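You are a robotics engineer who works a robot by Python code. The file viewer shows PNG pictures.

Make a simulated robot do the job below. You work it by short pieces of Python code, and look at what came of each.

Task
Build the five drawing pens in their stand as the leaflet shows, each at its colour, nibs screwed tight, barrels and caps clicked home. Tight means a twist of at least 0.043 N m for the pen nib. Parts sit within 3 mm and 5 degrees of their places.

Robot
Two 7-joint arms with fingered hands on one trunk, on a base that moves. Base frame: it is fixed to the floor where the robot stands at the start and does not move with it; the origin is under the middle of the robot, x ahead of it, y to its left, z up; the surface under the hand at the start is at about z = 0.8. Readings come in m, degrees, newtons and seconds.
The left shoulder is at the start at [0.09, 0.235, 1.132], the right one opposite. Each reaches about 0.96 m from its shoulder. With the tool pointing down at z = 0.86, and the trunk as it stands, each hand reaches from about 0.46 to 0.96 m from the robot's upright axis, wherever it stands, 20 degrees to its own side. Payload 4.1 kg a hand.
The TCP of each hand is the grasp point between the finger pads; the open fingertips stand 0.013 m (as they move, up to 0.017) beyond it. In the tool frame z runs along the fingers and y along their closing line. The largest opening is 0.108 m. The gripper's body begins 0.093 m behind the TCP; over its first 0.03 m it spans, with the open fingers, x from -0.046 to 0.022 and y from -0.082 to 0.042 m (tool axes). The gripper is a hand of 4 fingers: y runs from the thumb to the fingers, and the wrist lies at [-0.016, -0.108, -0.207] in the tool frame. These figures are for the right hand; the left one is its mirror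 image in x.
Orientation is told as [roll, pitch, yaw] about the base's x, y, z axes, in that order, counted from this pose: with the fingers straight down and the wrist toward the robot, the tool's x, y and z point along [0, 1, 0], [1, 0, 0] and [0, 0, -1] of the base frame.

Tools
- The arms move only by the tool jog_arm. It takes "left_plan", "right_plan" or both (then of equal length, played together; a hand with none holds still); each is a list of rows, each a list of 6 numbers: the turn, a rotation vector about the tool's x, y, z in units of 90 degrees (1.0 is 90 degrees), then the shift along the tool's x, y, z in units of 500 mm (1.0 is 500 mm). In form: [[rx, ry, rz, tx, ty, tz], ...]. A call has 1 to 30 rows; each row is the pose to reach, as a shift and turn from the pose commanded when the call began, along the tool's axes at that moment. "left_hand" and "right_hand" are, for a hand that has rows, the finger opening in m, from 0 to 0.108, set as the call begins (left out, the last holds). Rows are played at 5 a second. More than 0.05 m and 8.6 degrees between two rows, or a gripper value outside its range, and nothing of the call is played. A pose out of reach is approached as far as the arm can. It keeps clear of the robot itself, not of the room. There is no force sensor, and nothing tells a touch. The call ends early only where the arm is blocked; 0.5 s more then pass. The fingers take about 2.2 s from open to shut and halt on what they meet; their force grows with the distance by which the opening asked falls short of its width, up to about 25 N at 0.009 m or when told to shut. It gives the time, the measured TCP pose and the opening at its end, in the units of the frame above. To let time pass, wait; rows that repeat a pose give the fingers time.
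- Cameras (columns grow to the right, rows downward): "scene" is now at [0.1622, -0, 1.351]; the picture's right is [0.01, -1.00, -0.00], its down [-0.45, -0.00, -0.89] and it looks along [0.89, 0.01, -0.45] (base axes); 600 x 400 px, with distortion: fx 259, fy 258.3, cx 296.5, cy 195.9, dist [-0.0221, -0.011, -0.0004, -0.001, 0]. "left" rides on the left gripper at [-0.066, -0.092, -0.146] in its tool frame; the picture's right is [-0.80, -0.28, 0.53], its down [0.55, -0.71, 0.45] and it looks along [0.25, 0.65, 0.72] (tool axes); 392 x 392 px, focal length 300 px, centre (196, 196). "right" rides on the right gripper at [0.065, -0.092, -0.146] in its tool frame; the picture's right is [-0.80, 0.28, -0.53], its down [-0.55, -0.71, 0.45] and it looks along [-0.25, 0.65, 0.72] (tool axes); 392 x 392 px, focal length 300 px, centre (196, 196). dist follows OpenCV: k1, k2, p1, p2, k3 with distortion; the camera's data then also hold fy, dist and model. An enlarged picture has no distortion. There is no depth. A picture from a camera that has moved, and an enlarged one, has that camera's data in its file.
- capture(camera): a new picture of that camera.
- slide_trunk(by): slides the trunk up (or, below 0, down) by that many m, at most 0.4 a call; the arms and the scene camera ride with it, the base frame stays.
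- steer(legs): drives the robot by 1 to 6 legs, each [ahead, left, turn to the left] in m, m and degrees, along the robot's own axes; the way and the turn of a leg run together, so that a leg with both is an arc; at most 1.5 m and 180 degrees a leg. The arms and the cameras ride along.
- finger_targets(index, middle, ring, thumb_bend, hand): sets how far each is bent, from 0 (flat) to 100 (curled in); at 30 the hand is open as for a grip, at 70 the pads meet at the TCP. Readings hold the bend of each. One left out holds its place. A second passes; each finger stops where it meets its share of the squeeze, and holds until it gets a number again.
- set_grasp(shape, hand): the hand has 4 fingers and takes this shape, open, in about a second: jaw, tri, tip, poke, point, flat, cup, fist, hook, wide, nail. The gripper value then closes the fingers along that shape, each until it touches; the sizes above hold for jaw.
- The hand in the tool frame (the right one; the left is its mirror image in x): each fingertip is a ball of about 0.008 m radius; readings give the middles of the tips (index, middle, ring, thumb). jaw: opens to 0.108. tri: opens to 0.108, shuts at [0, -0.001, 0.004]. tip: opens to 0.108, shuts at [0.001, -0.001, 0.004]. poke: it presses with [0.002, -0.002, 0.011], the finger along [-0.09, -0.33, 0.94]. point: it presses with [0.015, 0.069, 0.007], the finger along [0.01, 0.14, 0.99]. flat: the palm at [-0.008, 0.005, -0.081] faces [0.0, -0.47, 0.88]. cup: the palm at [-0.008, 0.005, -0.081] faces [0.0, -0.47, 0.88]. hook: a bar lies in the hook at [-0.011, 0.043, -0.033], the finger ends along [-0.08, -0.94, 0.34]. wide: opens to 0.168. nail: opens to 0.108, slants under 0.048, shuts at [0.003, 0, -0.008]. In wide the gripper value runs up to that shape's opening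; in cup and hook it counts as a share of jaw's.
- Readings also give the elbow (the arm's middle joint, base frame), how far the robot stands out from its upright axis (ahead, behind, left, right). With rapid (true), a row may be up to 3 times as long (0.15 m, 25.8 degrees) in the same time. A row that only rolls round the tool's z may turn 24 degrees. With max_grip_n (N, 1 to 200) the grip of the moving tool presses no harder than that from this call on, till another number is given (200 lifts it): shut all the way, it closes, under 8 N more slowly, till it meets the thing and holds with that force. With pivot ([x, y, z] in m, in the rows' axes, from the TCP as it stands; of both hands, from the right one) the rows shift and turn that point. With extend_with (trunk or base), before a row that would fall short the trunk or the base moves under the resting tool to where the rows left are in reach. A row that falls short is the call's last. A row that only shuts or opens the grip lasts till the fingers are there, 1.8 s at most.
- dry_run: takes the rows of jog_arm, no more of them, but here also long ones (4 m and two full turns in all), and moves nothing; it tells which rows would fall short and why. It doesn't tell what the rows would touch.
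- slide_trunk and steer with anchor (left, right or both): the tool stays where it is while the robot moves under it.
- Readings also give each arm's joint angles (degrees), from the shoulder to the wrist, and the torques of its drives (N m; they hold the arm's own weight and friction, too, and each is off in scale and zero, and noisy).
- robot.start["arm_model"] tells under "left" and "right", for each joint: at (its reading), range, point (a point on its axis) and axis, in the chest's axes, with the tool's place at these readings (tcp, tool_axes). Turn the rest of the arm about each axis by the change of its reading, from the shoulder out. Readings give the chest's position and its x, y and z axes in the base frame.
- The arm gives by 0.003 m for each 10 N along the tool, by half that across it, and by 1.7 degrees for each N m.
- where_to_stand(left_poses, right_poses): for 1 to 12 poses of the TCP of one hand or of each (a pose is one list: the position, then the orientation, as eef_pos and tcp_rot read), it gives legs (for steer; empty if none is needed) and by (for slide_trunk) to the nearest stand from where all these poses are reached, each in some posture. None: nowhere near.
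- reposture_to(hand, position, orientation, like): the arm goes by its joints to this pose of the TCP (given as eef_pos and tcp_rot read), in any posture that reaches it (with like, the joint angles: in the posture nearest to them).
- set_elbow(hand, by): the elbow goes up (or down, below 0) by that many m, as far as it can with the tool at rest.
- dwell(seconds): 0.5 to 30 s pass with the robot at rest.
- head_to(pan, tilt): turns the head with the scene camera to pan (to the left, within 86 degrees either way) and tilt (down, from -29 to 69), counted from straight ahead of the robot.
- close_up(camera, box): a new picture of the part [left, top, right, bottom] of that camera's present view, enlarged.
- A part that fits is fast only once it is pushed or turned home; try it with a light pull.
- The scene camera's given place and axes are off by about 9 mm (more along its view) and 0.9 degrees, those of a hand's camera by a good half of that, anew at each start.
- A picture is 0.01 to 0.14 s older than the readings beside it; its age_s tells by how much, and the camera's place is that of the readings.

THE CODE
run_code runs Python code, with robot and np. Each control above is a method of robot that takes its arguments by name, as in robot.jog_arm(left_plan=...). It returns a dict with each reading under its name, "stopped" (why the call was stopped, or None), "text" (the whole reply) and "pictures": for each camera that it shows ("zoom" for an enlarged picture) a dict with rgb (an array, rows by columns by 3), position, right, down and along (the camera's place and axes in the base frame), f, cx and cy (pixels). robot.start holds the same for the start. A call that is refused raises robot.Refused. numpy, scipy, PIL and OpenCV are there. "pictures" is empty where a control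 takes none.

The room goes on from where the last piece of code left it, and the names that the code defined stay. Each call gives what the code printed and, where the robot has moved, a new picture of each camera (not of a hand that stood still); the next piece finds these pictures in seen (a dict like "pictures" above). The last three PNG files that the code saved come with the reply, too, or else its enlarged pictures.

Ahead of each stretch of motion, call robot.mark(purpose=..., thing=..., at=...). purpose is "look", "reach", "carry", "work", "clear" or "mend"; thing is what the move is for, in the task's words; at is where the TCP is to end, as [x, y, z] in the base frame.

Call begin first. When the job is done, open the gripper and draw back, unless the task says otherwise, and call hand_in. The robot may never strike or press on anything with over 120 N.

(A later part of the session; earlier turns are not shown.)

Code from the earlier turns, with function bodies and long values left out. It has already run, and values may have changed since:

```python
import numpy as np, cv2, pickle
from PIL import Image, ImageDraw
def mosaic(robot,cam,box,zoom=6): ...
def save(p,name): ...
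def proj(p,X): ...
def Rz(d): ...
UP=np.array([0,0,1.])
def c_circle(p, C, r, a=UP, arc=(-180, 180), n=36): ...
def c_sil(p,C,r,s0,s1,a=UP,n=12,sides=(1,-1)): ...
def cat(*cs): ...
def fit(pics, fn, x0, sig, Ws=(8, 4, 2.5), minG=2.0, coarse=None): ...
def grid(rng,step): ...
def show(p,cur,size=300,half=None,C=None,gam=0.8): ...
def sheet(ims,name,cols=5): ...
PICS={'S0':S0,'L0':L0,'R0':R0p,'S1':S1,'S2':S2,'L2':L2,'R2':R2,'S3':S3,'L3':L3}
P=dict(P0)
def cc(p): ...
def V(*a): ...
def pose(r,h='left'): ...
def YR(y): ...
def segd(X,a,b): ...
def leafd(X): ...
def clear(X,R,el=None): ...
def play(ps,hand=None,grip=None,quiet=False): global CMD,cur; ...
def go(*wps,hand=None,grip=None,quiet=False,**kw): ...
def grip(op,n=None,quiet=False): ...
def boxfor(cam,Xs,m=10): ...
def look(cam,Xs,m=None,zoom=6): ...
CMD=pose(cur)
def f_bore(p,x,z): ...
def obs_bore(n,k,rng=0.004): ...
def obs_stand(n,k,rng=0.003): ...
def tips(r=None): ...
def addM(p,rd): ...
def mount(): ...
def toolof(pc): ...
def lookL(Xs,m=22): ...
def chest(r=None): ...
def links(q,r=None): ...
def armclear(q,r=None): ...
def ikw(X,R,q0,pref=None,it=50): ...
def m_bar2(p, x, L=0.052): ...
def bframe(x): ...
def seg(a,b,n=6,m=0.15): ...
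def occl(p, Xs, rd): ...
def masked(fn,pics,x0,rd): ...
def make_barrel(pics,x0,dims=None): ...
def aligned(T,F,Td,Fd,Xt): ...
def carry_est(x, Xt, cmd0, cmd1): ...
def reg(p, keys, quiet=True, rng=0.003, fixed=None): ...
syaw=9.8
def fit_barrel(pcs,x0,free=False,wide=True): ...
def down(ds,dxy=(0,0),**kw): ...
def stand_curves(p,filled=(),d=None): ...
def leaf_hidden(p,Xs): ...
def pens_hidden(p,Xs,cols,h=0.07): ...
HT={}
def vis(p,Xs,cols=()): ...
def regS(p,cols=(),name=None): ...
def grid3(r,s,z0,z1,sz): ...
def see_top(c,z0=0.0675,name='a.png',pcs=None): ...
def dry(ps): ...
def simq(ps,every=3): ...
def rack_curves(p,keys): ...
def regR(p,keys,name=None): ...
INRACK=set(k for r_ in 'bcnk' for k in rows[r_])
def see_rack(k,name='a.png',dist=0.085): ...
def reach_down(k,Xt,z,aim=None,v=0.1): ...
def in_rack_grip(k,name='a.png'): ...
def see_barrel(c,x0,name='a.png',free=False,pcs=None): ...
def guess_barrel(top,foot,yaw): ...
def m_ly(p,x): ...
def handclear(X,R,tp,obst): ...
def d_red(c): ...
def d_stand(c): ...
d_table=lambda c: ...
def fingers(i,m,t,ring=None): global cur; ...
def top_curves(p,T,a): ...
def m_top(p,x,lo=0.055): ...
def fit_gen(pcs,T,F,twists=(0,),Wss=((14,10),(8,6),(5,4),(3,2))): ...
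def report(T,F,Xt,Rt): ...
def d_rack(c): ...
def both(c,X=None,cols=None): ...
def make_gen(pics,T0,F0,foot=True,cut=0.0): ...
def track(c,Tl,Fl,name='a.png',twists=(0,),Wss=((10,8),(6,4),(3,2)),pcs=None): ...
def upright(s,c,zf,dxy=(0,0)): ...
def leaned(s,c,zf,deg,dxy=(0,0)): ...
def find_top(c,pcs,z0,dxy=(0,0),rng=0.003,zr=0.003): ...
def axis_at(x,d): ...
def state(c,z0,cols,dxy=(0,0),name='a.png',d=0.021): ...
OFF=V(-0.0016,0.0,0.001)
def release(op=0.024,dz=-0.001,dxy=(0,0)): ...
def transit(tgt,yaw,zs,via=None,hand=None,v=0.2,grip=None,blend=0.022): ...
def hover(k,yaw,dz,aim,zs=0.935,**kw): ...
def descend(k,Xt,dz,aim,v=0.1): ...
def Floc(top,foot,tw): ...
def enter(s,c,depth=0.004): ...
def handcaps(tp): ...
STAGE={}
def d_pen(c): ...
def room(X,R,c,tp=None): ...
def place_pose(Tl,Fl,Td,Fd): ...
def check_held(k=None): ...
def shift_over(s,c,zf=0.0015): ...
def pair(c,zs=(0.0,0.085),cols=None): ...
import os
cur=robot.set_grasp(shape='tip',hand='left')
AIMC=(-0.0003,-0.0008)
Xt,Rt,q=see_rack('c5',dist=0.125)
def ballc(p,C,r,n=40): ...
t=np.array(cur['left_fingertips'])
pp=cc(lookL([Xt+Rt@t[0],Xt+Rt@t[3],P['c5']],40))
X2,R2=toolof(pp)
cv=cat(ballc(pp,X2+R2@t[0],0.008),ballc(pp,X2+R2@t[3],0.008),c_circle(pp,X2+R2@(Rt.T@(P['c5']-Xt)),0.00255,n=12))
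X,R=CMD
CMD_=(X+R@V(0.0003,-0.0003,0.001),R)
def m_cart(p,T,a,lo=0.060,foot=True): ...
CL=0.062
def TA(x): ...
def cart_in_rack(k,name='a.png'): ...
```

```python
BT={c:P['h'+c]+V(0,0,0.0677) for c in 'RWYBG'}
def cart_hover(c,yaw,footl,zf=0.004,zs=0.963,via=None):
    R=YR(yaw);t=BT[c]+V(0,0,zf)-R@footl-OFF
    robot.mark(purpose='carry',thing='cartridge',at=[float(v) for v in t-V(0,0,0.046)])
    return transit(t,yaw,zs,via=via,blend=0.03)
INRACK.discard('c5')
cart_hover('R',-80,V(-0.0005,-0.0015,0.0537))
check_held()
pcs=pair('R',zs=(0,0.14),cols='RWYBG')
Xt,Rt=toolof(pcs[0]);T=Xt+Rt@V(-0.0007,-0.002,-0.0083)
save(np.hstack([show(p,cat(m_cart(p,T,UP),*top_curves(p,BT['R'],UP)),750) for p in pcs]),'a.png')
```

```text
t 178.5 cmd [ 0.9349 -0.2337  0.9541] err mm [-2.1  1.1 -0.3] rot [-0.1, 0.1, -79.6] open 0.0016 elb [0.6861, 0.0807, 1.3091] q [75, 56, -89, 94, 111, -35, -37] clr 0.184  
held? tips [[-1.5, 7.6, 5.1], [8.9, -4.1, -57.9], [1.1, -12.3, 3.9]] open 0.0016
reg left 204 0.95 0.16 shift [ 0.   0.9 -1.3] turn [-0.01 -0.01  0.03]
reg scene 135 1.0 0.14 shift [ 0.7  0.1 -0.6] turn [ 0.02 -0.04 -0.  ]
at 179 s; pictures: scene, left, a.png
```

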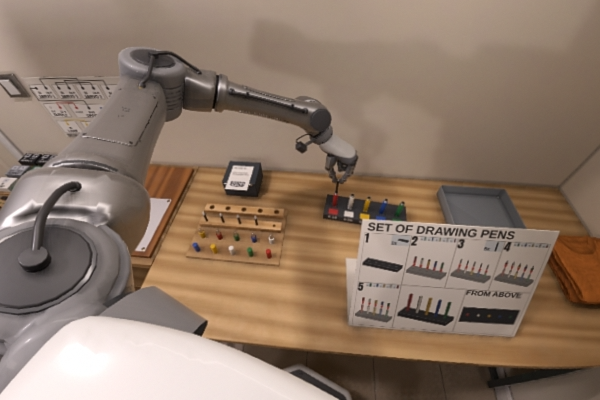

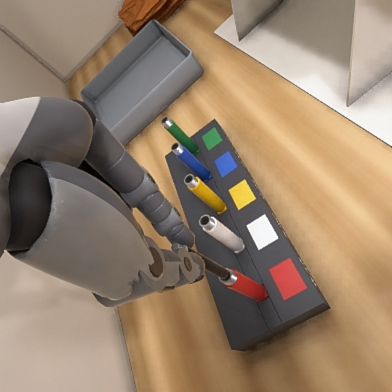

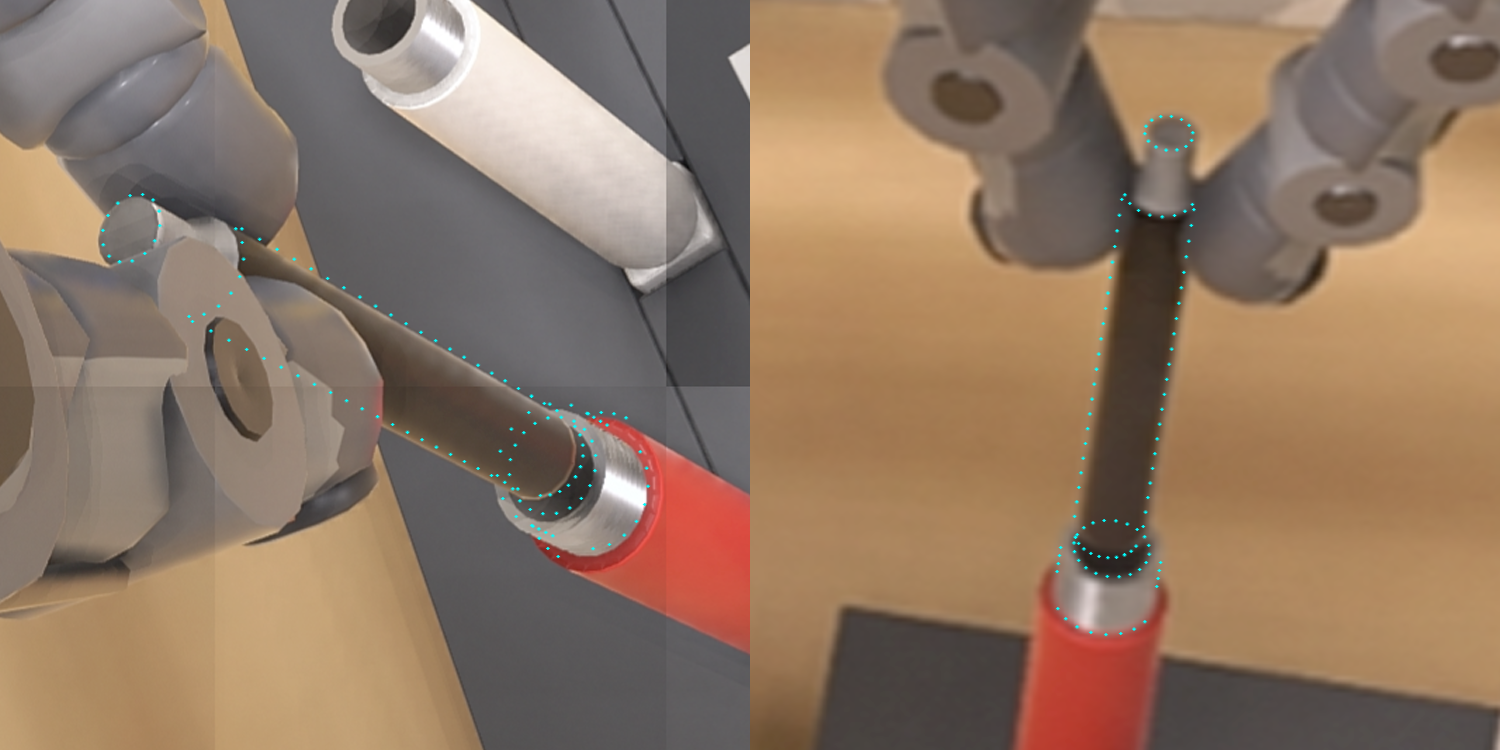

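```python
def cyl_hidden(p,Xs,A,B,r):
    o=p['position'];d=Xs-o;Ln=np.linalg.norm(d,axis=1);d=d/Ln[:,None]
    a=(B-A);L=np.linalg.norm(a);a=a/L;hid=np.zeros(len(Xs),bool)
    for t in np.arange(0.0004,0.09,0.0004):
        Q=Xs-t*d-A;s=Q@a;hid|=(s>-0.0003)&(s<L+0.0003)&(np.linalg.norm(Q-s[:,None]*a,axis=1)<r)
    return hid
def occl2(p,Xs,rd,shape='tip'):
    X,R=pose(rd);t=np.array(rd['left_fingertips']);caps=[]
    for i,sg in (((0,1),(3,-1)) if shape=='tip' else ((0,1),(1,1),(3,-1))):
        k1,k2,k3=(t[i]+V(0,-0.0105,-0.022),t[i]+V(0.001,-0.025,-0.055),t[i]+V(0.003,-0.025,-0.09)) if i==3 else (t[i]+V(0,0.0065,-0.016),t[i]+V(0,0.015,-0.037),t[i]+V(0,0.018,-0.08))
        caps+=[(t[i],k1,0.0092),(k1,k2,0.0125 if i==3 else 0.011),(k2,k3,0.018 if i==3 else 0.011)]
        if i==3: caps+=[(k1-V(0.004,0,0),k1+V(0.004,0,0),0.0105)]
    o=R.T@(p['position']-X);Q=(Xs-X)@R;d=Q-o;Ln=np.linalg.norm(d,axis=1);d/=Ln[:,None];hid=np.zeros(len(Q),bool)
    for a,b,r_ in caps:
        for s in np.linspace(0,1,7):
            c=a+s*(b-a)-o;tt=d@c;dd=np.linalg.norm(c-tt[:,None]*d,axis=1);hid|=(dd<r_)&(tt-np.sqrt(np.maximum(r_**2-dd**2,0))<Ln-0.002)
    return hid
SHAPE='tip'
def mask2(fn,pics,x0,extra=None):
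    ms={}
    for p in pics:
        Xs=fn(p,x0)[0];m=~occl2(p,Xs,p['rd'],SHAPE)
        if extra:
            for A,B,r_ in extra: m&=~cyl_hidden(p,Xs,A,B,r_)
        uv=proj(p,Xs);H,W=p['rgb'].shape[:2];m&=(uv[:,0]>6)&(uv[:,1]>6)&(uv[:,0]<W-6)&(uv[:,1]<H-6)
        ms[id(p)]=m
    def g(p,x):
        c=fn(p,x);m=ms[id(p)];return c[0][m],c[1][m]
    return g
def fit_mouth(c,pcs,extra=None,rng=0.002,zs=0.0003):
    H=P['h'+c];piv=H-V(0,0,0.010)
    def f0(p,x):
        T=V(*x[:3]);a=T-piv;a/=np.linalg.norm(a)
        return cat(*top_curves(p,T,a),c_sil(p,T,0.0069,-0.04,-0.011,a,n=12))
    x=BT[c].copy()
    for Ws,co in (((4,3),grid(rng,0.0004)),((2.5,2),None)):
        fn=mask2(f0,pcs,x,extra);x,inf=fit(pcs,fn,x,[.002,.002,zs],Ws=Ws,coarse=co)
    return x,inf,[fn(p,x) for p in pcs]
def fit_cart(pcs,T,a,freeL=False):
    def f0(p,x):
        T,a=TA(x);L=x[5]
        return cat(c_circle(p,T,0.00245,a,n=14),c_circle(p,T-a*0.0085,0.0036,a,arc=(-60,60),n=6),c_sil(p,T,CR,-L+0.002,-0.0105,a,n=22),c_circle(p,T-a*L,CR-0.0001,a,arc=(-75,75),n=12))
    best=None
    for tx,ty in ((0,0),(.04,0),(-.04,0),(0,.04),(0,-.04)):
        x=V(*T,a[0]/a[2]+tx,a[1]/a[2]+ty,CL)
        for Ws in ((9,6),(4,3),(2.5,2)):
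            fn=mask2(f0,pcs,x);x,inf=fit(pcs,fn,x,[.002,.002,.001,.05,.05,0.001 if freeL else 1e-5],Ws=Ws)
        if best is None or inf['inl']>best[1]['inl']+0.02: best=(x,inf,[fn(p,x) for p in pcs])
        if inf['inl']>0.85: break
    return best
CR=0.00365
x,inf,cv=fit_cart(pcs,T,UP,True);T,a=TA(x);foot=T-a*x[5]
xb,infb,cvb=fit_mouth('R',pcs,[(foot,T,0.004)])
print('L',x[5],inf['inl'],inf['med'],'tilt',np.degrees(x[3:5]),'top in tool',Rt.T@(T-Xt)*1000,'foot',Rt.T@(foot-Xt)*1000)
print('mouth-hole',(xb-P['hR'])*1000,infb['inl'],infb['med'],'foot-mouth',(foot-xb)*1000)
save(np.hstack([show(p,cat(c1,c2),750) for p,c1,c2 in zip(pcs,cv,cvb)]),'a.png')
BT['R']=xb
pc2=pair('Y',zs=(0,0.08),cols='RWYBG')
pl=regS(lookL([BT[c] for c in 'WYBG']+[P['p'+c] for c in 'RG']+[P['hG']+V(0.05,-0.04,0),P['hR']+V(-0.05,0.03,0)],40),'RWYBG');pc2[0]=pl
ims=[]
for c in 'WYBG':
    xb,infb,cvb=fit_mouth(c,pc2);print(c,np.round((xb-P['h'+c])*1000,2),infb['inl'],infb['med']);BT[c]=xb
    ims+=[show(p,c_,300) for p,c_ in zip(pc2,cvb)]
sheet(ims,'b.png',4)
```

```text
L 0.06118825600449424 0.83 0.41 tilt [ 0.0972 -0.2531] top in tool [-0.1174 -1.4188 -7.6227] foot [-0.0601 -1.5403 53.5654]
mouth-hole [ 0.6057  0.3159 67.0537] 0.9 0.52 foot-mouth [-1.3746 -0.0045  4.4823]
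reg left 188 0.97 0.16 shift [ 0.   1.  -1.2] turn [-0.01 -0.01  0.03]
reg scene 135 1.0 0.16 shift [ 0.6  0.1 -0.4] turn [ 0.02 -0.04  0.  ]
reg left 204 0.93 0.16 shift [ 0.   1.  -1.3] turn [-0.01 -0.01  0.03]
W [-0.44  0.07 67.66] 0.95 0.34
Y [-0.8  -0.14 67.2 ] 0.95 0.27
B [ 0.36 -0.86 67.2 ] 0.93 0.35
G [ 0.13 -0.56 67.2 ] 0.95 0.24
at 179 s; pictures: a.png, b.png
```

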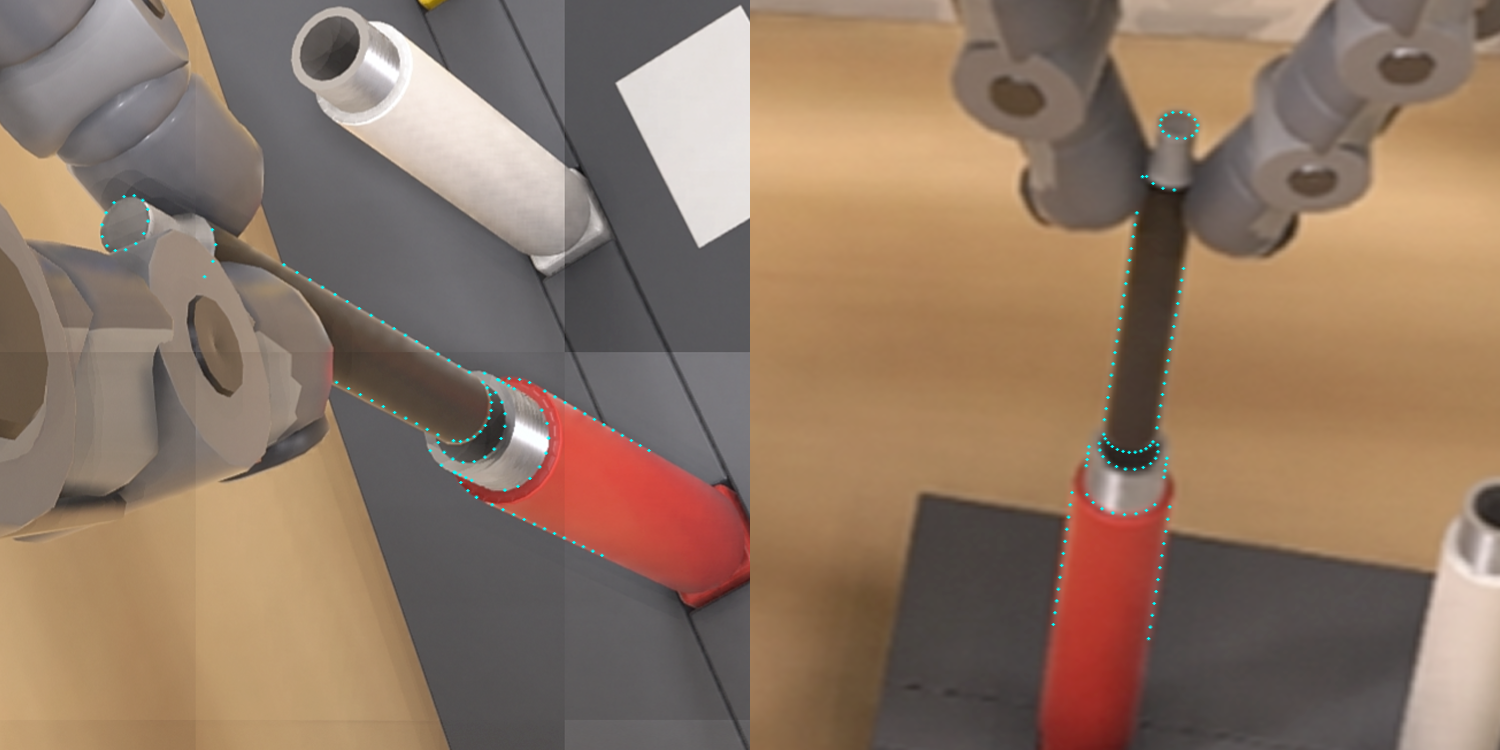

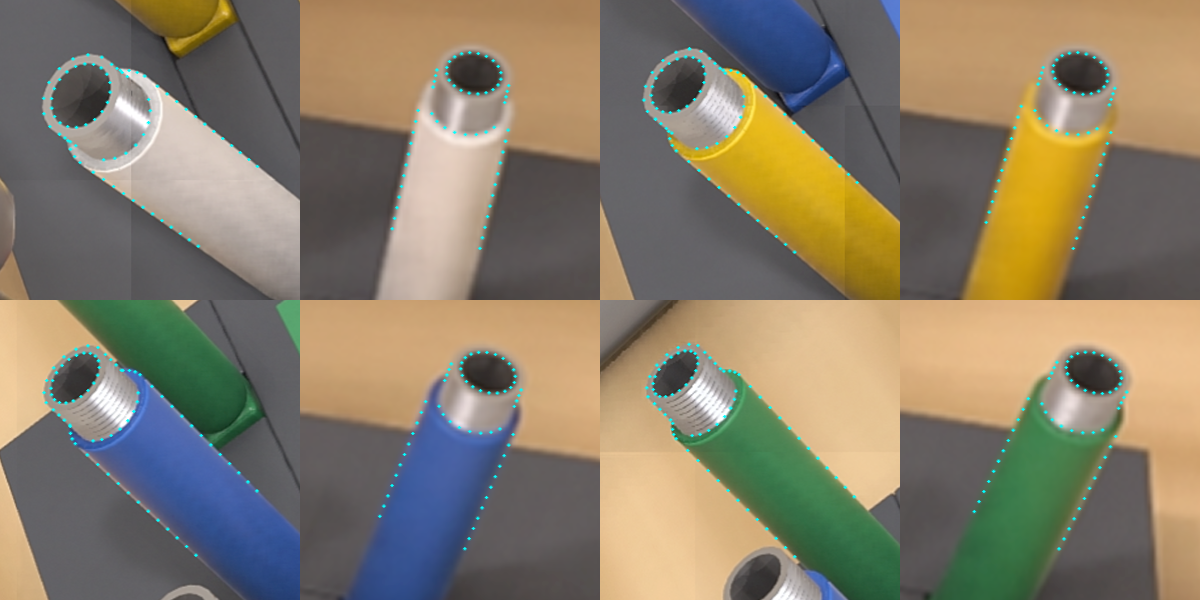

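```python
CL=0.0615
def pairc(c,z1=0.14):
    H=P['h'+c];i='RWYBG'.index(c)
    ex=[P['hG']+Rz(syaw)@V(a,-0.033,0) for a in (-0.047,0.047)] if i>=2 else []
    pl=lookL([P['p'+k] for k in 'RWYBG'[max(0,i-2):]]+[H,H+V(0,0,z1)]+[H+Rz(syaw)@V(a,0.033,0) for a in (-0.047,0.047)]+ex,32)
    ps=look('scene',[H+V(0,0,z1+0.012),P['hR']+V(-0.05,0.035,0),P['hG']+V(0.05,-0.035,0),P['hR']+V(0.05,0.04,0)],8)
    import io,contextlib
    with contextlib.redirect_stdout(io.StringIO()): out=[regS(pl,'RWYBG'),regS(ps,'RWYBG')]
    print('reg shifts',[np.round(p['shift']*1000,1).tolist() for p in out]);return out
def see_cart(c,Tl,al,name='a.png'):
    pcs=pairc(c);Xt,Rt=toolof(pcs[0])
    x,inf,cv=fit_cart(pcs,Xt+Rt@Tl,Rt@al);T,a=TA(x);foot=T-a*CL
    xb,infb,cvb=fit_mouth(c,pcs,[(foot,T,0.004)],rng=0.0012);BT[c]=xb
    e=foot-xb
    print('cart fit',inf['inl'],inf['med'],'tilt',np.round(np.degrees(x[3:5]),1),'top in tool',np.round(Rt.T@(T-Xt)*1000,1),'foot',np.round(Rt.T@(foot-Xt)*1000,1),'tool-cmd',np.round((Xt-CMD[0])*1000,1))
    print('mouth-hole',np.round((xb-P['h'+c])*1000,1),infb['inl'],'FOOT-MOUTH',np.round(e*1000,2))
    save(np.hstack([show(p,cat(c1,c2),600) for p,c1,c2 in zip(pcs,cv,cvb)]),name)
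    return dict(T=T,a=a,foot=foot,e=e,Xt=Xt,Rt=Rt,Tl=Rt.T@(T-Xt),al=Rt.T@a,inl=inf['inl'],pcs=pcs)
e=foot-BT['R'];Tl=Rt.T@(T-Xt);al=Rt.T@a
X,R=CMD
play([(X+V(-e[0],-e[1],-0.001),R),(X+V(-e[0],-e[1],-0.003),R)])
sc=see_cart('R',Tl,al)
```

```text
t 179.1 cmd [ 0.9363 -0.2337  0.9511] err mm [-3.4  2.   0.7] rot [-0.1, 0.1, -79.8] open 0.0026 elb [0.6876, 0.0784, 1.307] q [75, 56, -89, 93, 111, -36, -38] clr 0.185  
reg shifts [[0.3, 0.8, -0.9], [0.7, 0.1, -0.6]]
cart fit 0.84 0.41 tilt [ 0.3 -1.2] top in tool [-0.2 -1.2 -7.9] foot [-0.2 -2.3 53.6] tool-cmd [-3.   1.   1.6]
mouth-hole [ 0.5  0.3 67.2] 0.82 FOOT-MOUTH [-0.47  1.68  2.27]
at 179 s; pictures: scene, a.png
```

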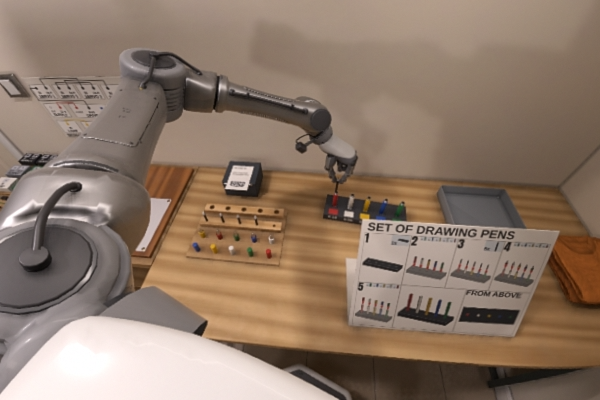

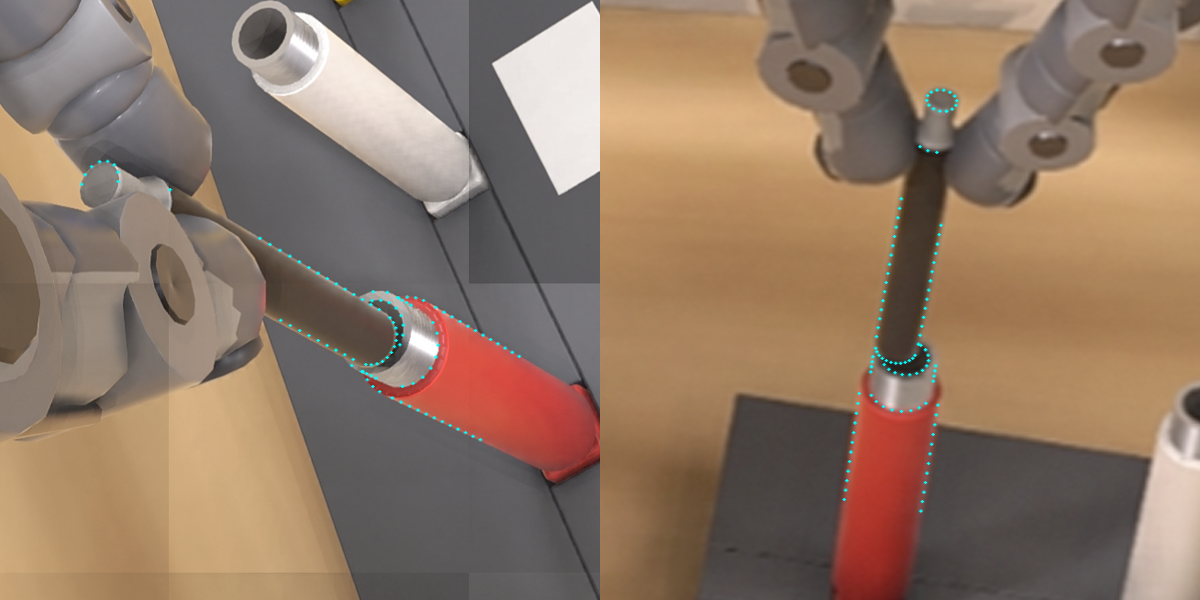

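```python
sc=see_cart('R',sc['Tl'],sc['al'])
print(np.round(np.array(cur['left_fingertips'])[[0,3]]*1000,1))
```

```text
reg shifts [[0.3, 0.7, -1.0], [0.7, 0.1, -0.6]]
cart fit 0.84 0.39 tilt [ 0.3 -1.2] top in tool [-0.2 -1.2 -7.9] foot [-0.1 -2.3 53.6] tool-cmd [-3.   1.   1.6]
mouth-hole [ 0.5  0.3 67.1] 0.81 FOOT-MOUTH [-0.47  1.69  2.29]
[[ -1.5   7.6   5.1]
 [ -0.7 -10.5   2.9]]
at 179 s; pictures: a.png
```

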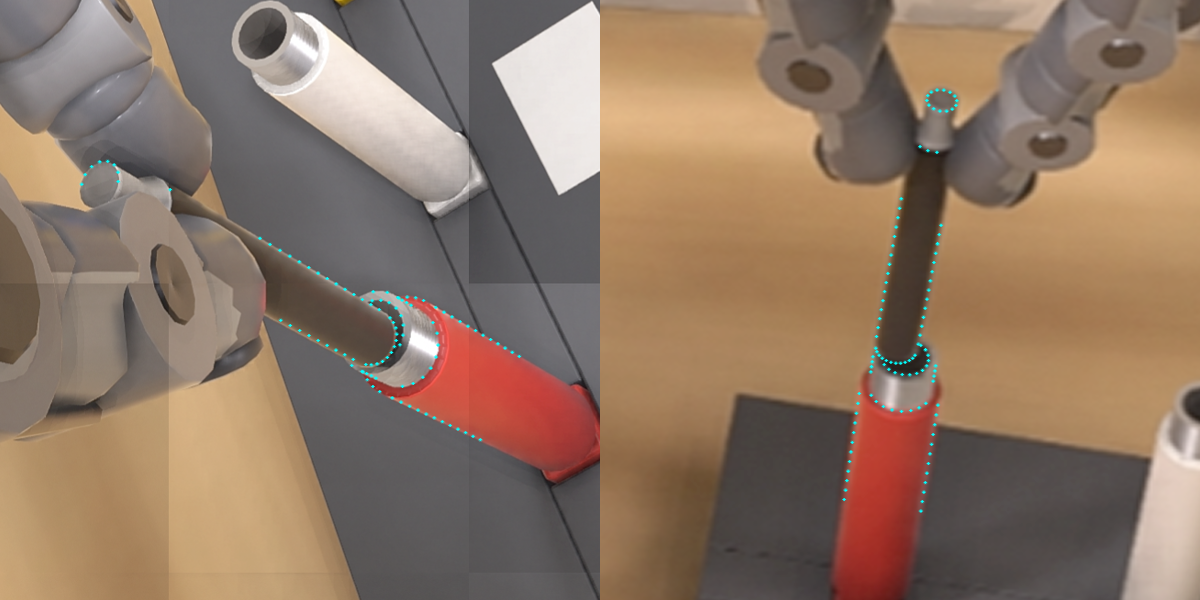

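```python
e=sc['e'];X,R=CMD
play([(X+V(-e[0],-e[1],-0.0005),R),(X+V(-e[0],-e[1],-0.001),R)])
sc=see_cart('R',sc['Tl'],sc['al'])
```

```text
t 180.0 cmd [ 0.9368 -0.2354  0.9501] err mm [-2.2  0.4  1.2] rot [-0.1, 0.1, -79.8] open 0.0017 elb [0.6892, 0.0766, 1.309] q [75, 56, -89, 93, 111, -36, -37] clr 0.184  
reg shifts [[0.9, -0.0, -0.1], [0.6, 0.1, -0.6]]
cart fit 0.81 0.37 tilt [ 0.1 -0.5] top in tool [-0.2 -1.4 -7.9] foot [-0.1 -1.8 53.6] tool-cmd [-2.3  0.3  1.4]
mouth-hole [ 0.6  0.3 67.1] 0.83 FOOT-MOUTH [ 0.78 -1.24  1.  ]
at 180 s; pictures: scene, a.png
```

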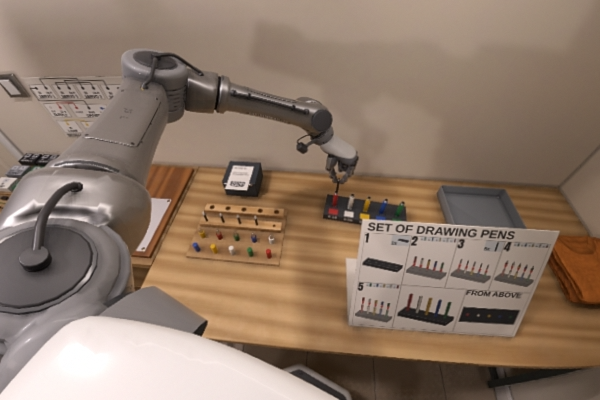

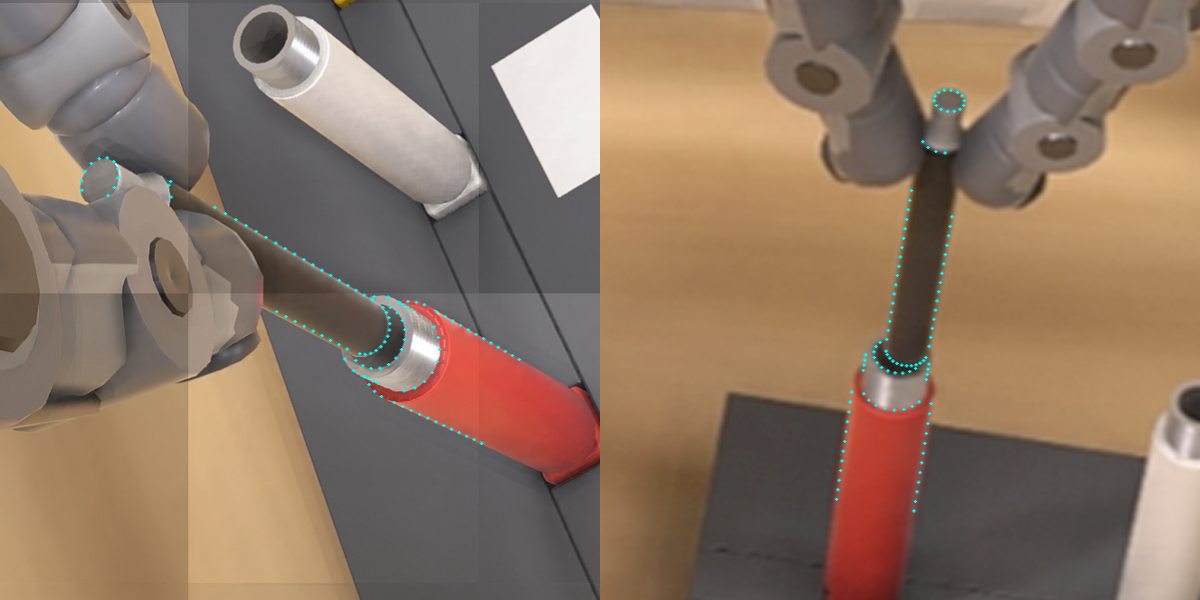

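```python
e=sc['e']*0.8;X,R=CMD
play([(X+V(-e[0],-e[1],0),R)]*3)
sc=see_cart('R',sc['Tl'],sc['al'])
```

```text
t 181.1 cmd [ 0.9361 -0.2344  0.9501] err mm [-1.6  0.5  0.1] rot [-0.1, 0.1, -79.8] open 0.0015 elb [0.6892, 0.0766, 1.309] q [75, 56, -89, 93, 111, -36, -37] clr 0.185  
reg shifts [[-0.2, -0.1, -1.1], [0.7, 0.1, -0.6]]
cart fit 0.8 0.43 tilt [ 0.1 -1. ] top in tool [-0.3 -1.3 -8. ] foot [-0.2 -2.2 53.5] tool-cmd [-2.1  0.3  1.3]
mouth-hole [ 0.5  0.3 67.1] 0.8 FOOT-MOUTH [0.28 0.2  1.17]
at 181 s; pictures: scene, a.png
```

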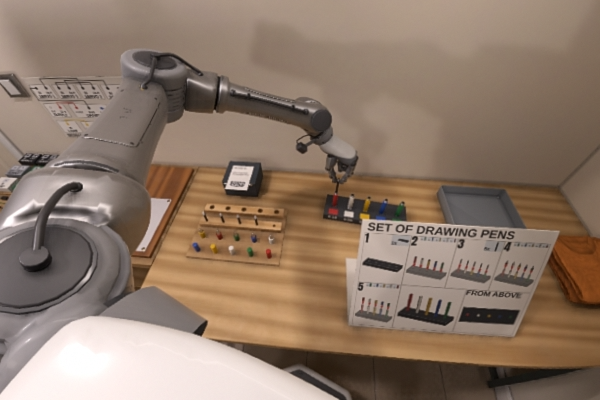

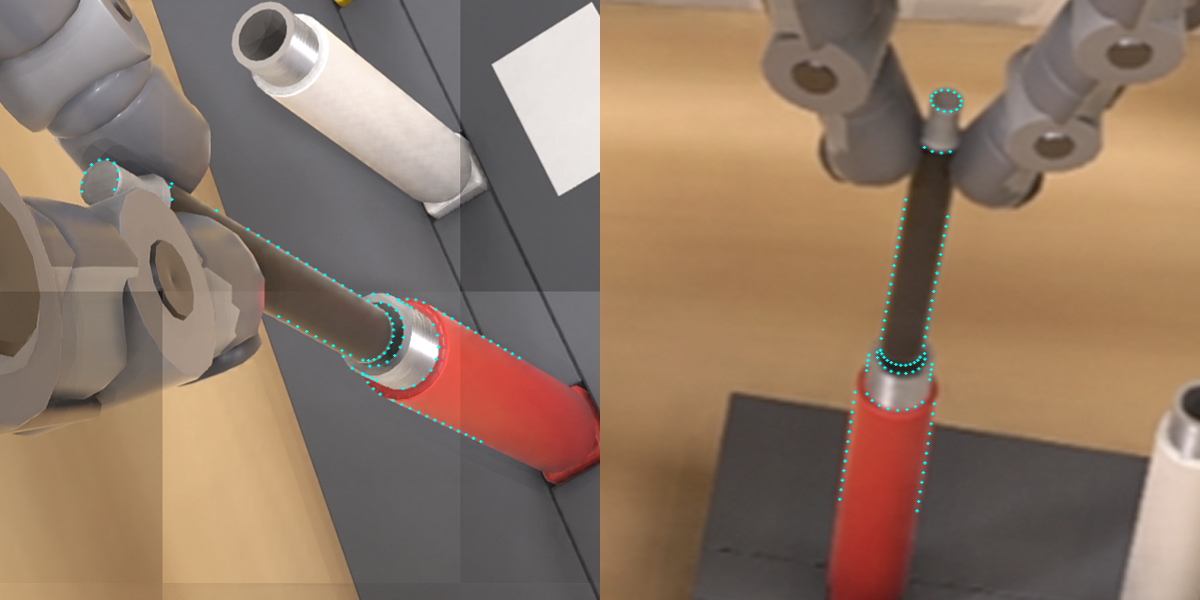

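```python
down([1,2.2,3.5,5.5],dxy=(-0.0001,-0.0001))
sc=see_cart('R',sc['Tl'],sc['al'])
```

```text
t 182.4 cmd [ 0.936  -0.2345  0.9446] err mm [-2.5  0.5  0.5] rot [-0.1, 0.0, -79.8] open 0.0018 elb [0.6879, 0.0758, 1.3048] q [74, 56, -89, 93, 111, -35, -38] clr 0.184  
reg shifts [[-1.0, -0.5, -1.2], [0.7, 0.1, -0.5]]
cart fit 0.8 0.6 tilt [-0.9  0.4] top in tool [-0.7 -1.9 -8.5] foot [ 0.3 -1.2 52.9] tool-cmd [-2.   0.4  2. ]
mouth-hole [ 0.5  0.4 67.3] 0.84 FOOT-MOUTH [ 0.89 -0.81 -3.32]
at 182 s; pictures: scene, left, a.png
```

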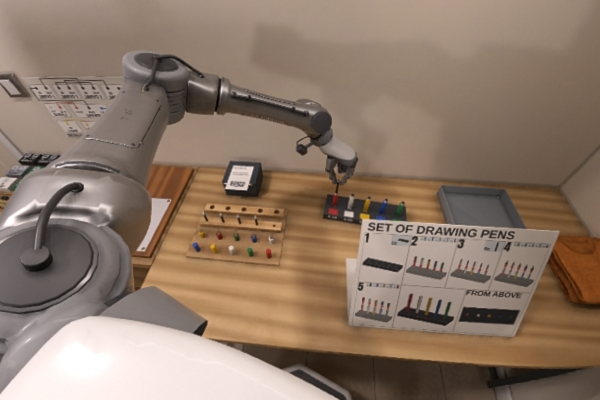

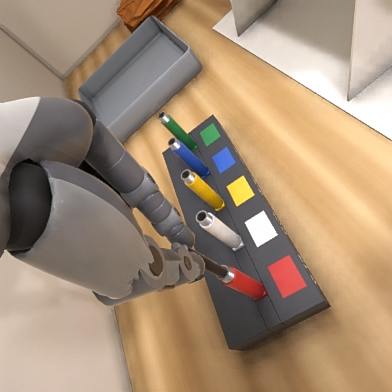

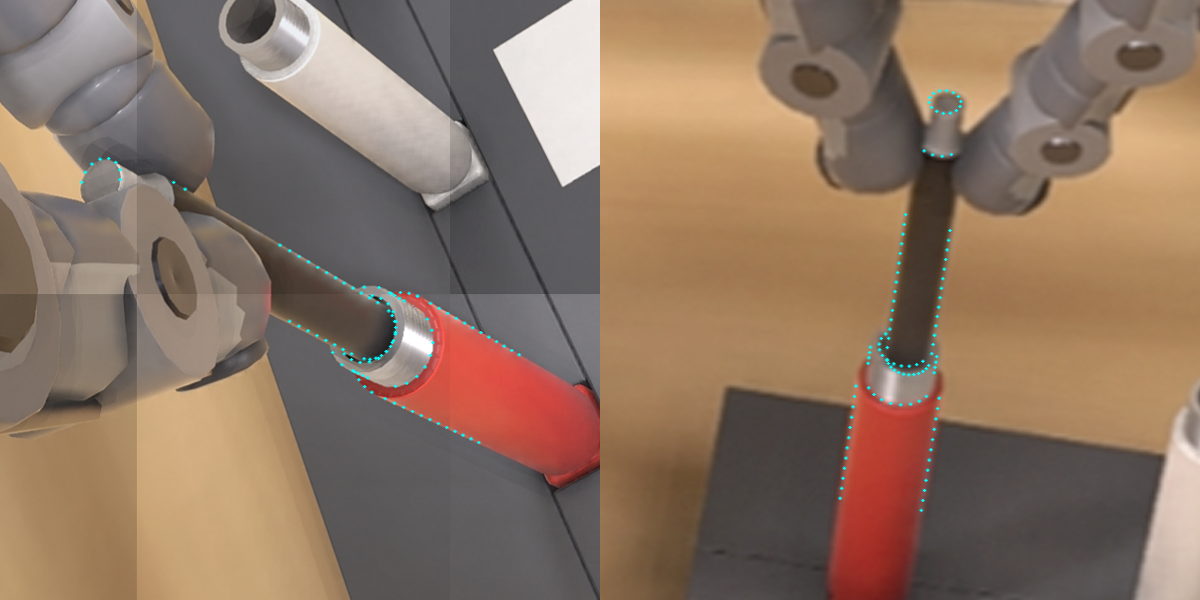

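```python
X,R=CMD
go((X+V(0.0003,0,-0.037),R),v=0.05)
robot.mark(purpose='clear',thing='cartridge',at=[float(v) for v in CMD[0]+V(0,0,0.03)])
play([CMD]*2,hand=0.019)
pcs=pairc('R',0.10)
Xt,Rt=toolof(pcs[0])
save(np.hstack([show(p,cat(*top_curves(p,BT['R'],UP)),600,half=0.03) for p in pcs]),'a.png')
```

```text
t 183.9 cmd [ 0.9363 -0.2345  0.9076] err mm [-0.6  0.3  1.9] rot [-0.1, 0.2, -79.6] open 0.0027 elb [0.6918, 0.0689, 1.2824] q [71, 53, -89, 89, 110, -34, -40] clr 0.186  
t 185.5 cmd [ 0.9363 -0.2345  0.9076] err mm [-0.6  0.1  1.8] rot [0.0, 0.2, -79.6] open 0.0204 elb [0.6918, 0.0689, 1.2824] q [71, 53, -89, 89, 110, -34, -40] clr 0.185  
reg shifts [[0.5, 0.6, -0.9], [0.7, 0.2, -0.6]]
at 186 s; pictures: scene, left, a.png
```

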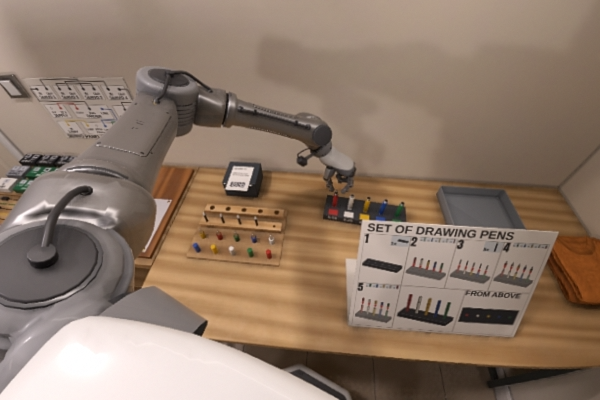

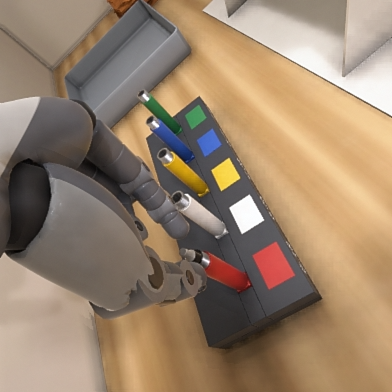

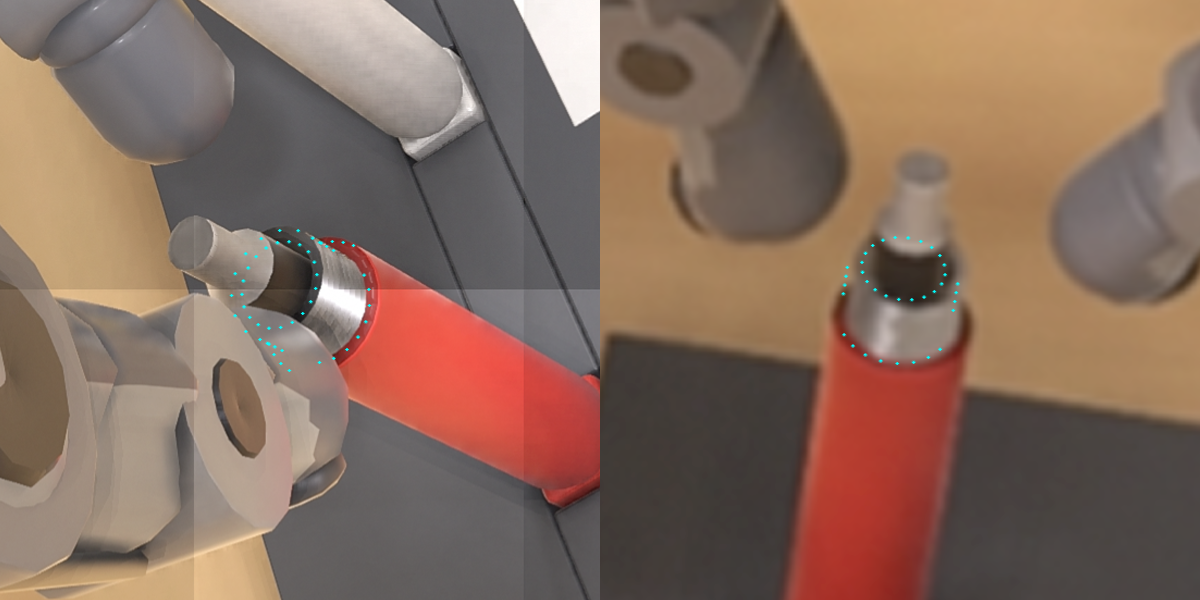

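```python
def cart_top(c,pcs,z0=0.0145):
    f0=lambda p,x:cat(c_circle(p,V(*x),0.00245,n=14),c_circle(p,V(*x)-UP*0.0085,0.0036,arc=(-60,60),n=8),c_sil(p,V(*x),0.00245,-0.004,-0.001,n=3))
    x=BT[c]+V(0,0,z0)
    for Ws,co in (((4,3),grid3(0.001,0.0005,-0.006,0.008,0.0005)),((2.5,2),None)):
        fn=mask2(f0,pcs,x);x,inf=fit(pcs,fn,x,[.002,.002,.003],Ws=Ws,coarse=co)
    print(c,'cartridge top - hole',np.round((x-P['h'+c])*1000,1),inf['inl']);return x,[fn(p,x) for p in pcs]
x,cv=cart_top('R',pcs)
z=mosaic(robot,'scene',[440,232,510,290],6)
Image.fromarray(z['rgb']).resize((z['rgb'].shape[1]*2,z['rgb'].shape[0]*2),Image.BICUBIC).save('b.png')
print([ (k,PICS[k]['rgb'].shape) for k in PICS]); print(os.listdir('.'))
```

```text
R cartridge top - hole [ 1.3  0.2 81.1] 0.88
[('S0', (661, 1236, 3)), ('L0', (1788, 1111, 3)), ('R0', (1134, 1550, 3)), ('S1', (757, 1265, 3)), ('S2', (705, 1099, 3)), ('L2', (1253, 754, 3)), ('R2', (719, 1224, 3)), ('S3', (546, 1382, 3)), ('L3', (778, 713, 3)), ('L4', (1348, 1966, 3)), ('L5', (950, 1016, 3)), ('L6', (1324, 1051, 3)), ('S6', (431, 600, 3)), ('_t', (396, 600, 3)), ('L7', (1734, 1408, 3))]
['now.json', '.link', 'S3.png', 'L3.png', '.new', 'a.png', 'R0.png', '.mark', 'c.png', '.shown', 'printed.txt', 'pics', 'S0.png', 'h.py', 'S1.png', 'L0.png', 'L2.png', 'b.png', 'S2.png']
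at 186 s; pictures: b.png
```

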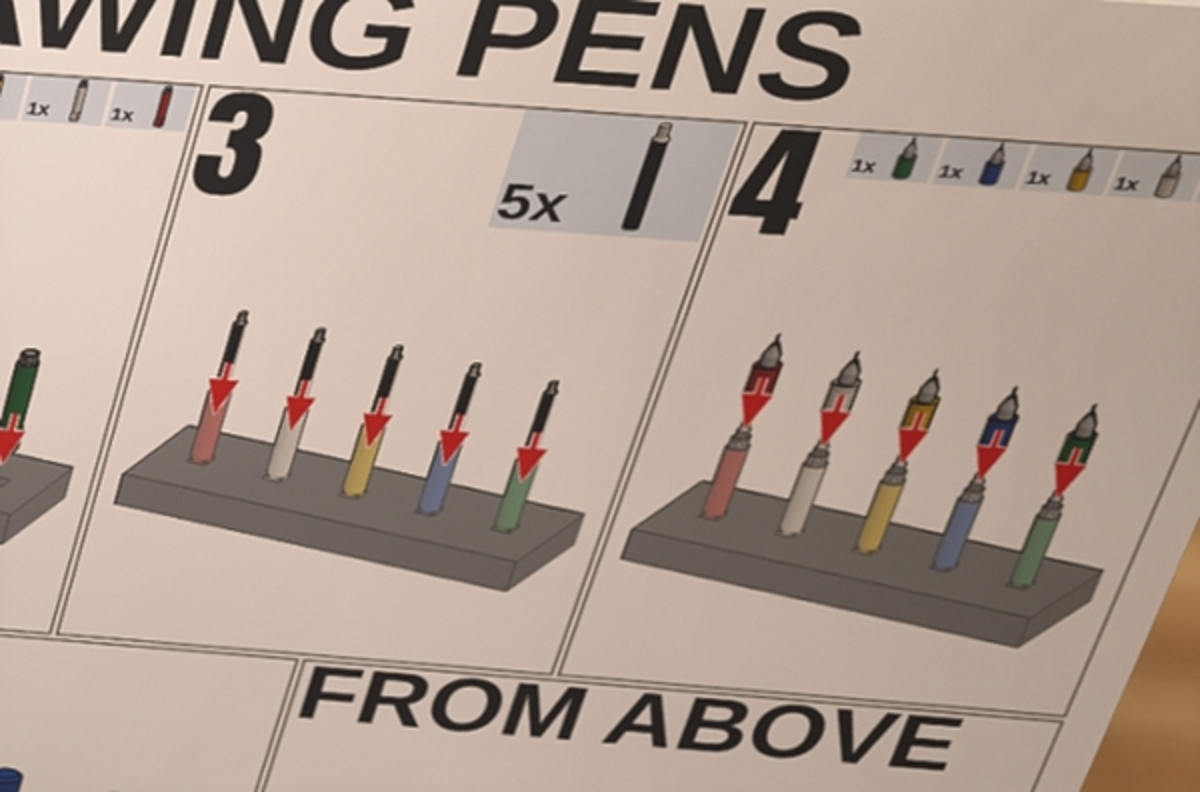

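```python
STAGE['R']='c';HT['R']=0.08
def reach_cart(k,yaw=-73.6):
    robot.mark(purpose='reach',thing='cartridge',at=[float(v) for v in P[k]-V(0,0,0.009)])
    hover(k,yaw,0.024,AIMC,zs=0.937,hand=0.019,blend=0.03)
    return see_rack(k,dist=0.125)
Xt,Rt,q=reach_cart('c4')
```

```text
t 189.1 cmd [ 0.7674 -0.0241  0.8954] err mm [-2.  -0.5  0.4] rot [0.1, -0.1, -73.7] open 0.0199 elb [0.5353, 0.2187, 1.3402] q [60, 86, -95, 116, 114, -22, -53] clr 0.289  
regR 284 0.85 0.62 shift [-0.6  1.6 -0.9] turn [0.25 0.29 0.1 ]
c4 in tool [ 0.5 -3.  24.7] tool-cmd [-1.9 -2.2  0.7] rpy [  0.27  -0.42 -73.83] tips [[-1.5, 17.2, 4.1], [1.6, -18.2, 2.4]]
at 189 s; pictures: scene, left, a.png
```

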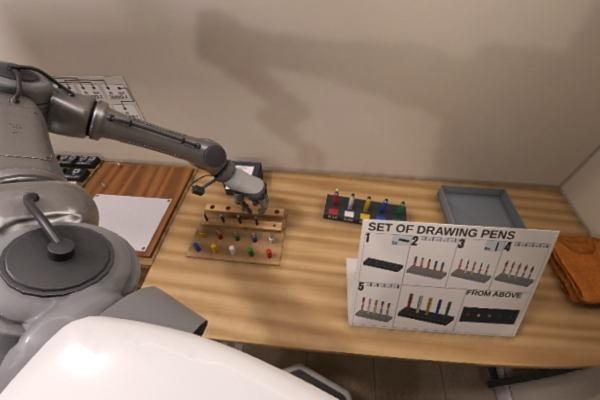

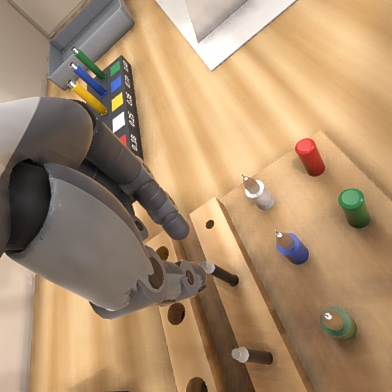

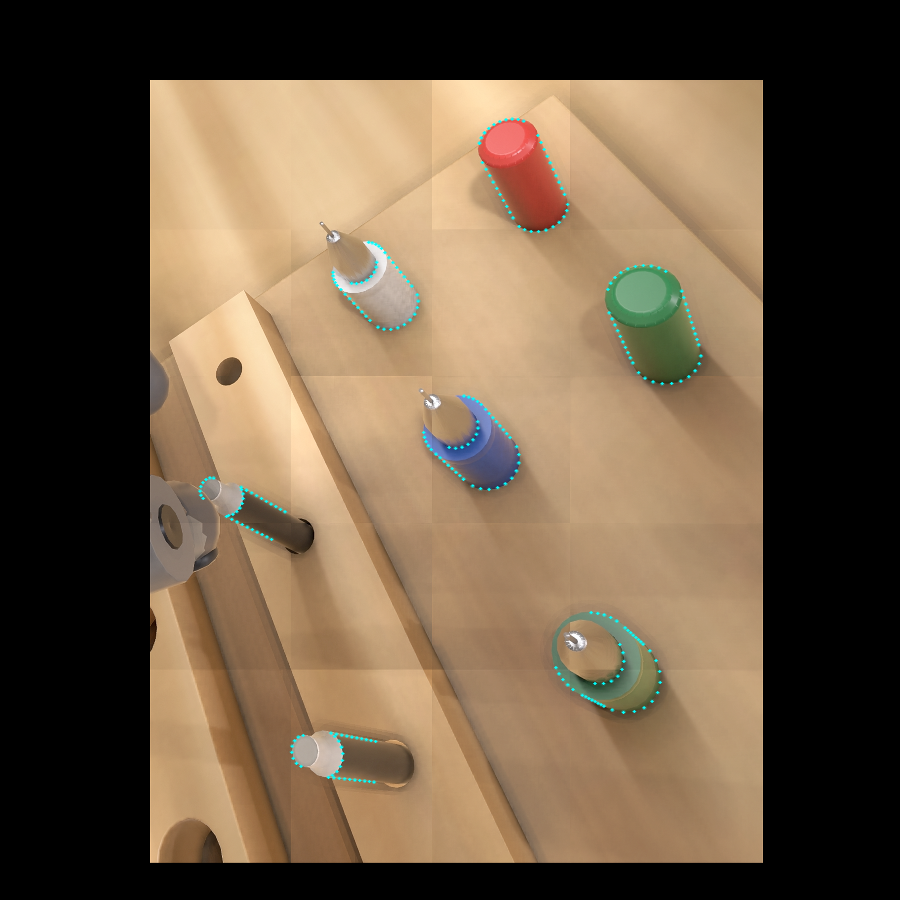

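```python
descend('c4',Xt,-0.009,AIMC)
Xt,Rt,q=see_rack('c4',dist=0.125)
def pinch(k,Xt,Rt,aim=AIMC,z=-0.0088,n=3):
    d=Rt.T@(P[k]-Xt)-V(aim[0],aim[1],z);X,R=CMD
    assert np.abs(d).max()<0.0025,d
    c_=(X+R@(d*0.7),R);play([c_,c_],hand=0.0,grip=n);check_held()
pinch('c4',Xt,Rt)
Tl,al=cart_in_rack('c4')
```

```text
t 190.1 cmd [ 0.7677 -0.0219  0.8617] err mm [-1.   0.6  0.8] rot [0.1, -0.2, -73.7] open 0.0199 elb [0.5416, 0.2148, 1.3154] q [56, 83, -93, 112, 115, -21, -56] clr 0.3  
regR 284 0.73 0.7 shift [ 0.1  1.8 -0.3] turn [0.17 0.22 0.09]
c4 in tool [-1.1  0.2 -8.5] tool-cmd [-1.4 -1.   1.2] rpy [  0.24  -0.41 -73.78] tips [[-1.5, 17.2, 4.1], [1.6, -18.2, 2.4]]
t 191.5 cmd [ 0.7674 -0.0227  0.8615] err mm [-1.9  0.4  1.8] rot [0.1, -0.2, -73.7] open 0.0043 elb [0.5407, 0.215, 1.3185] q [56, 83, -94, 112, 115, -21, -56] clr 0.299  
held? tips [[-1.3, 10.0, 4.2], [8.9, -3.8, -54.3], [-0.8, -11.0, 3.4]] open 0.0043
regR 248 0.75 0.62 shift [-0.4  1.7  0.3] turn [0.14 0.19 0.12]
moved [ 0.1  1.3 -0.3] tilt [-1.45  0.3 ] 0.91 top in tool [-0.7  0.5 -9.1]
at 192 s; pictures: scene, left, a.png
```

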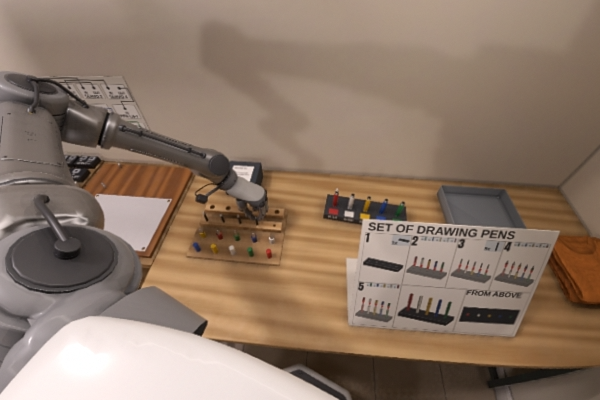

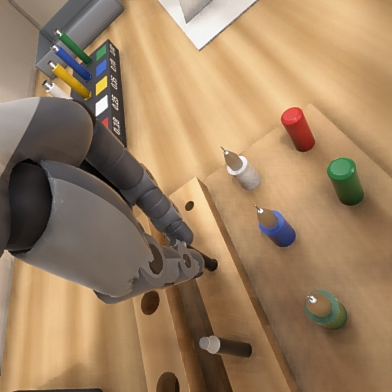

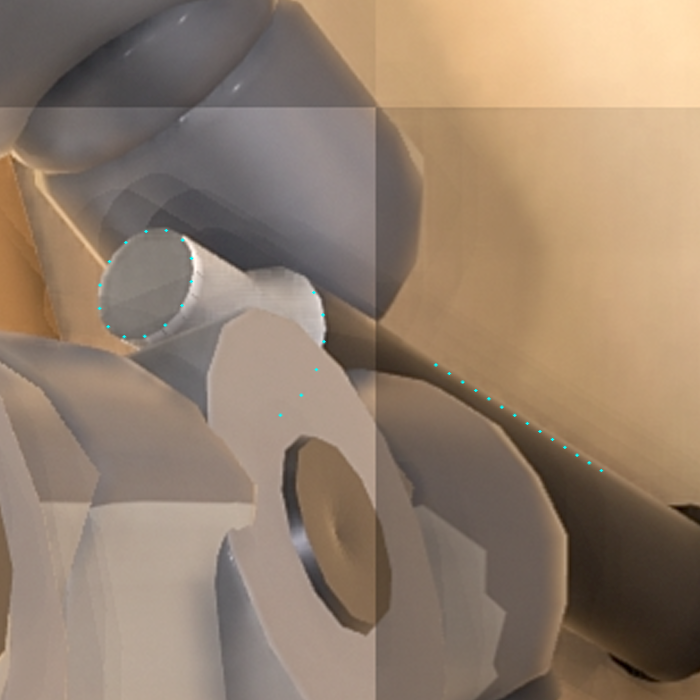

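```python
INRACK.discard('c4')
OFF=V(-0.002,0.0003,0.001)
cart_hover('W',-80,V(-0.0002,-0.0006,0.0526),zf=0.003,zs=0.975)
sc=see_cart('W',Tl,V(0,0,-1))
```

```text
t 195.7 cmd [ 0.9433 -0.2843  0.952 ] err mm [-2.3  0.1  0.5] rot [-0.2, -0.1, -80.1] open 0.0029 elb [0.7051, 0.0402, 1.3021] q [76, 50, -89, 90, 108, -35, -33] clr 0.155  
reg shifts [[-0.5, 0.9, -1.0], [0.6, 0.1, -0.5]]
cart fit 0.83 0.28 tilt [ 0.4 -1.8] top in tool [-0.4  0.8 -8.4] foot [-0.1 -1.3 53.1] tool-cmd [-1.5 -0.2  0.9]
mouth-hole [-0.4  0.1 67.7] 0.86 FOOT-MOUTH [ 0.23 -0.01  2.36]
at 196 s; pictures: scene, left, a.png
```

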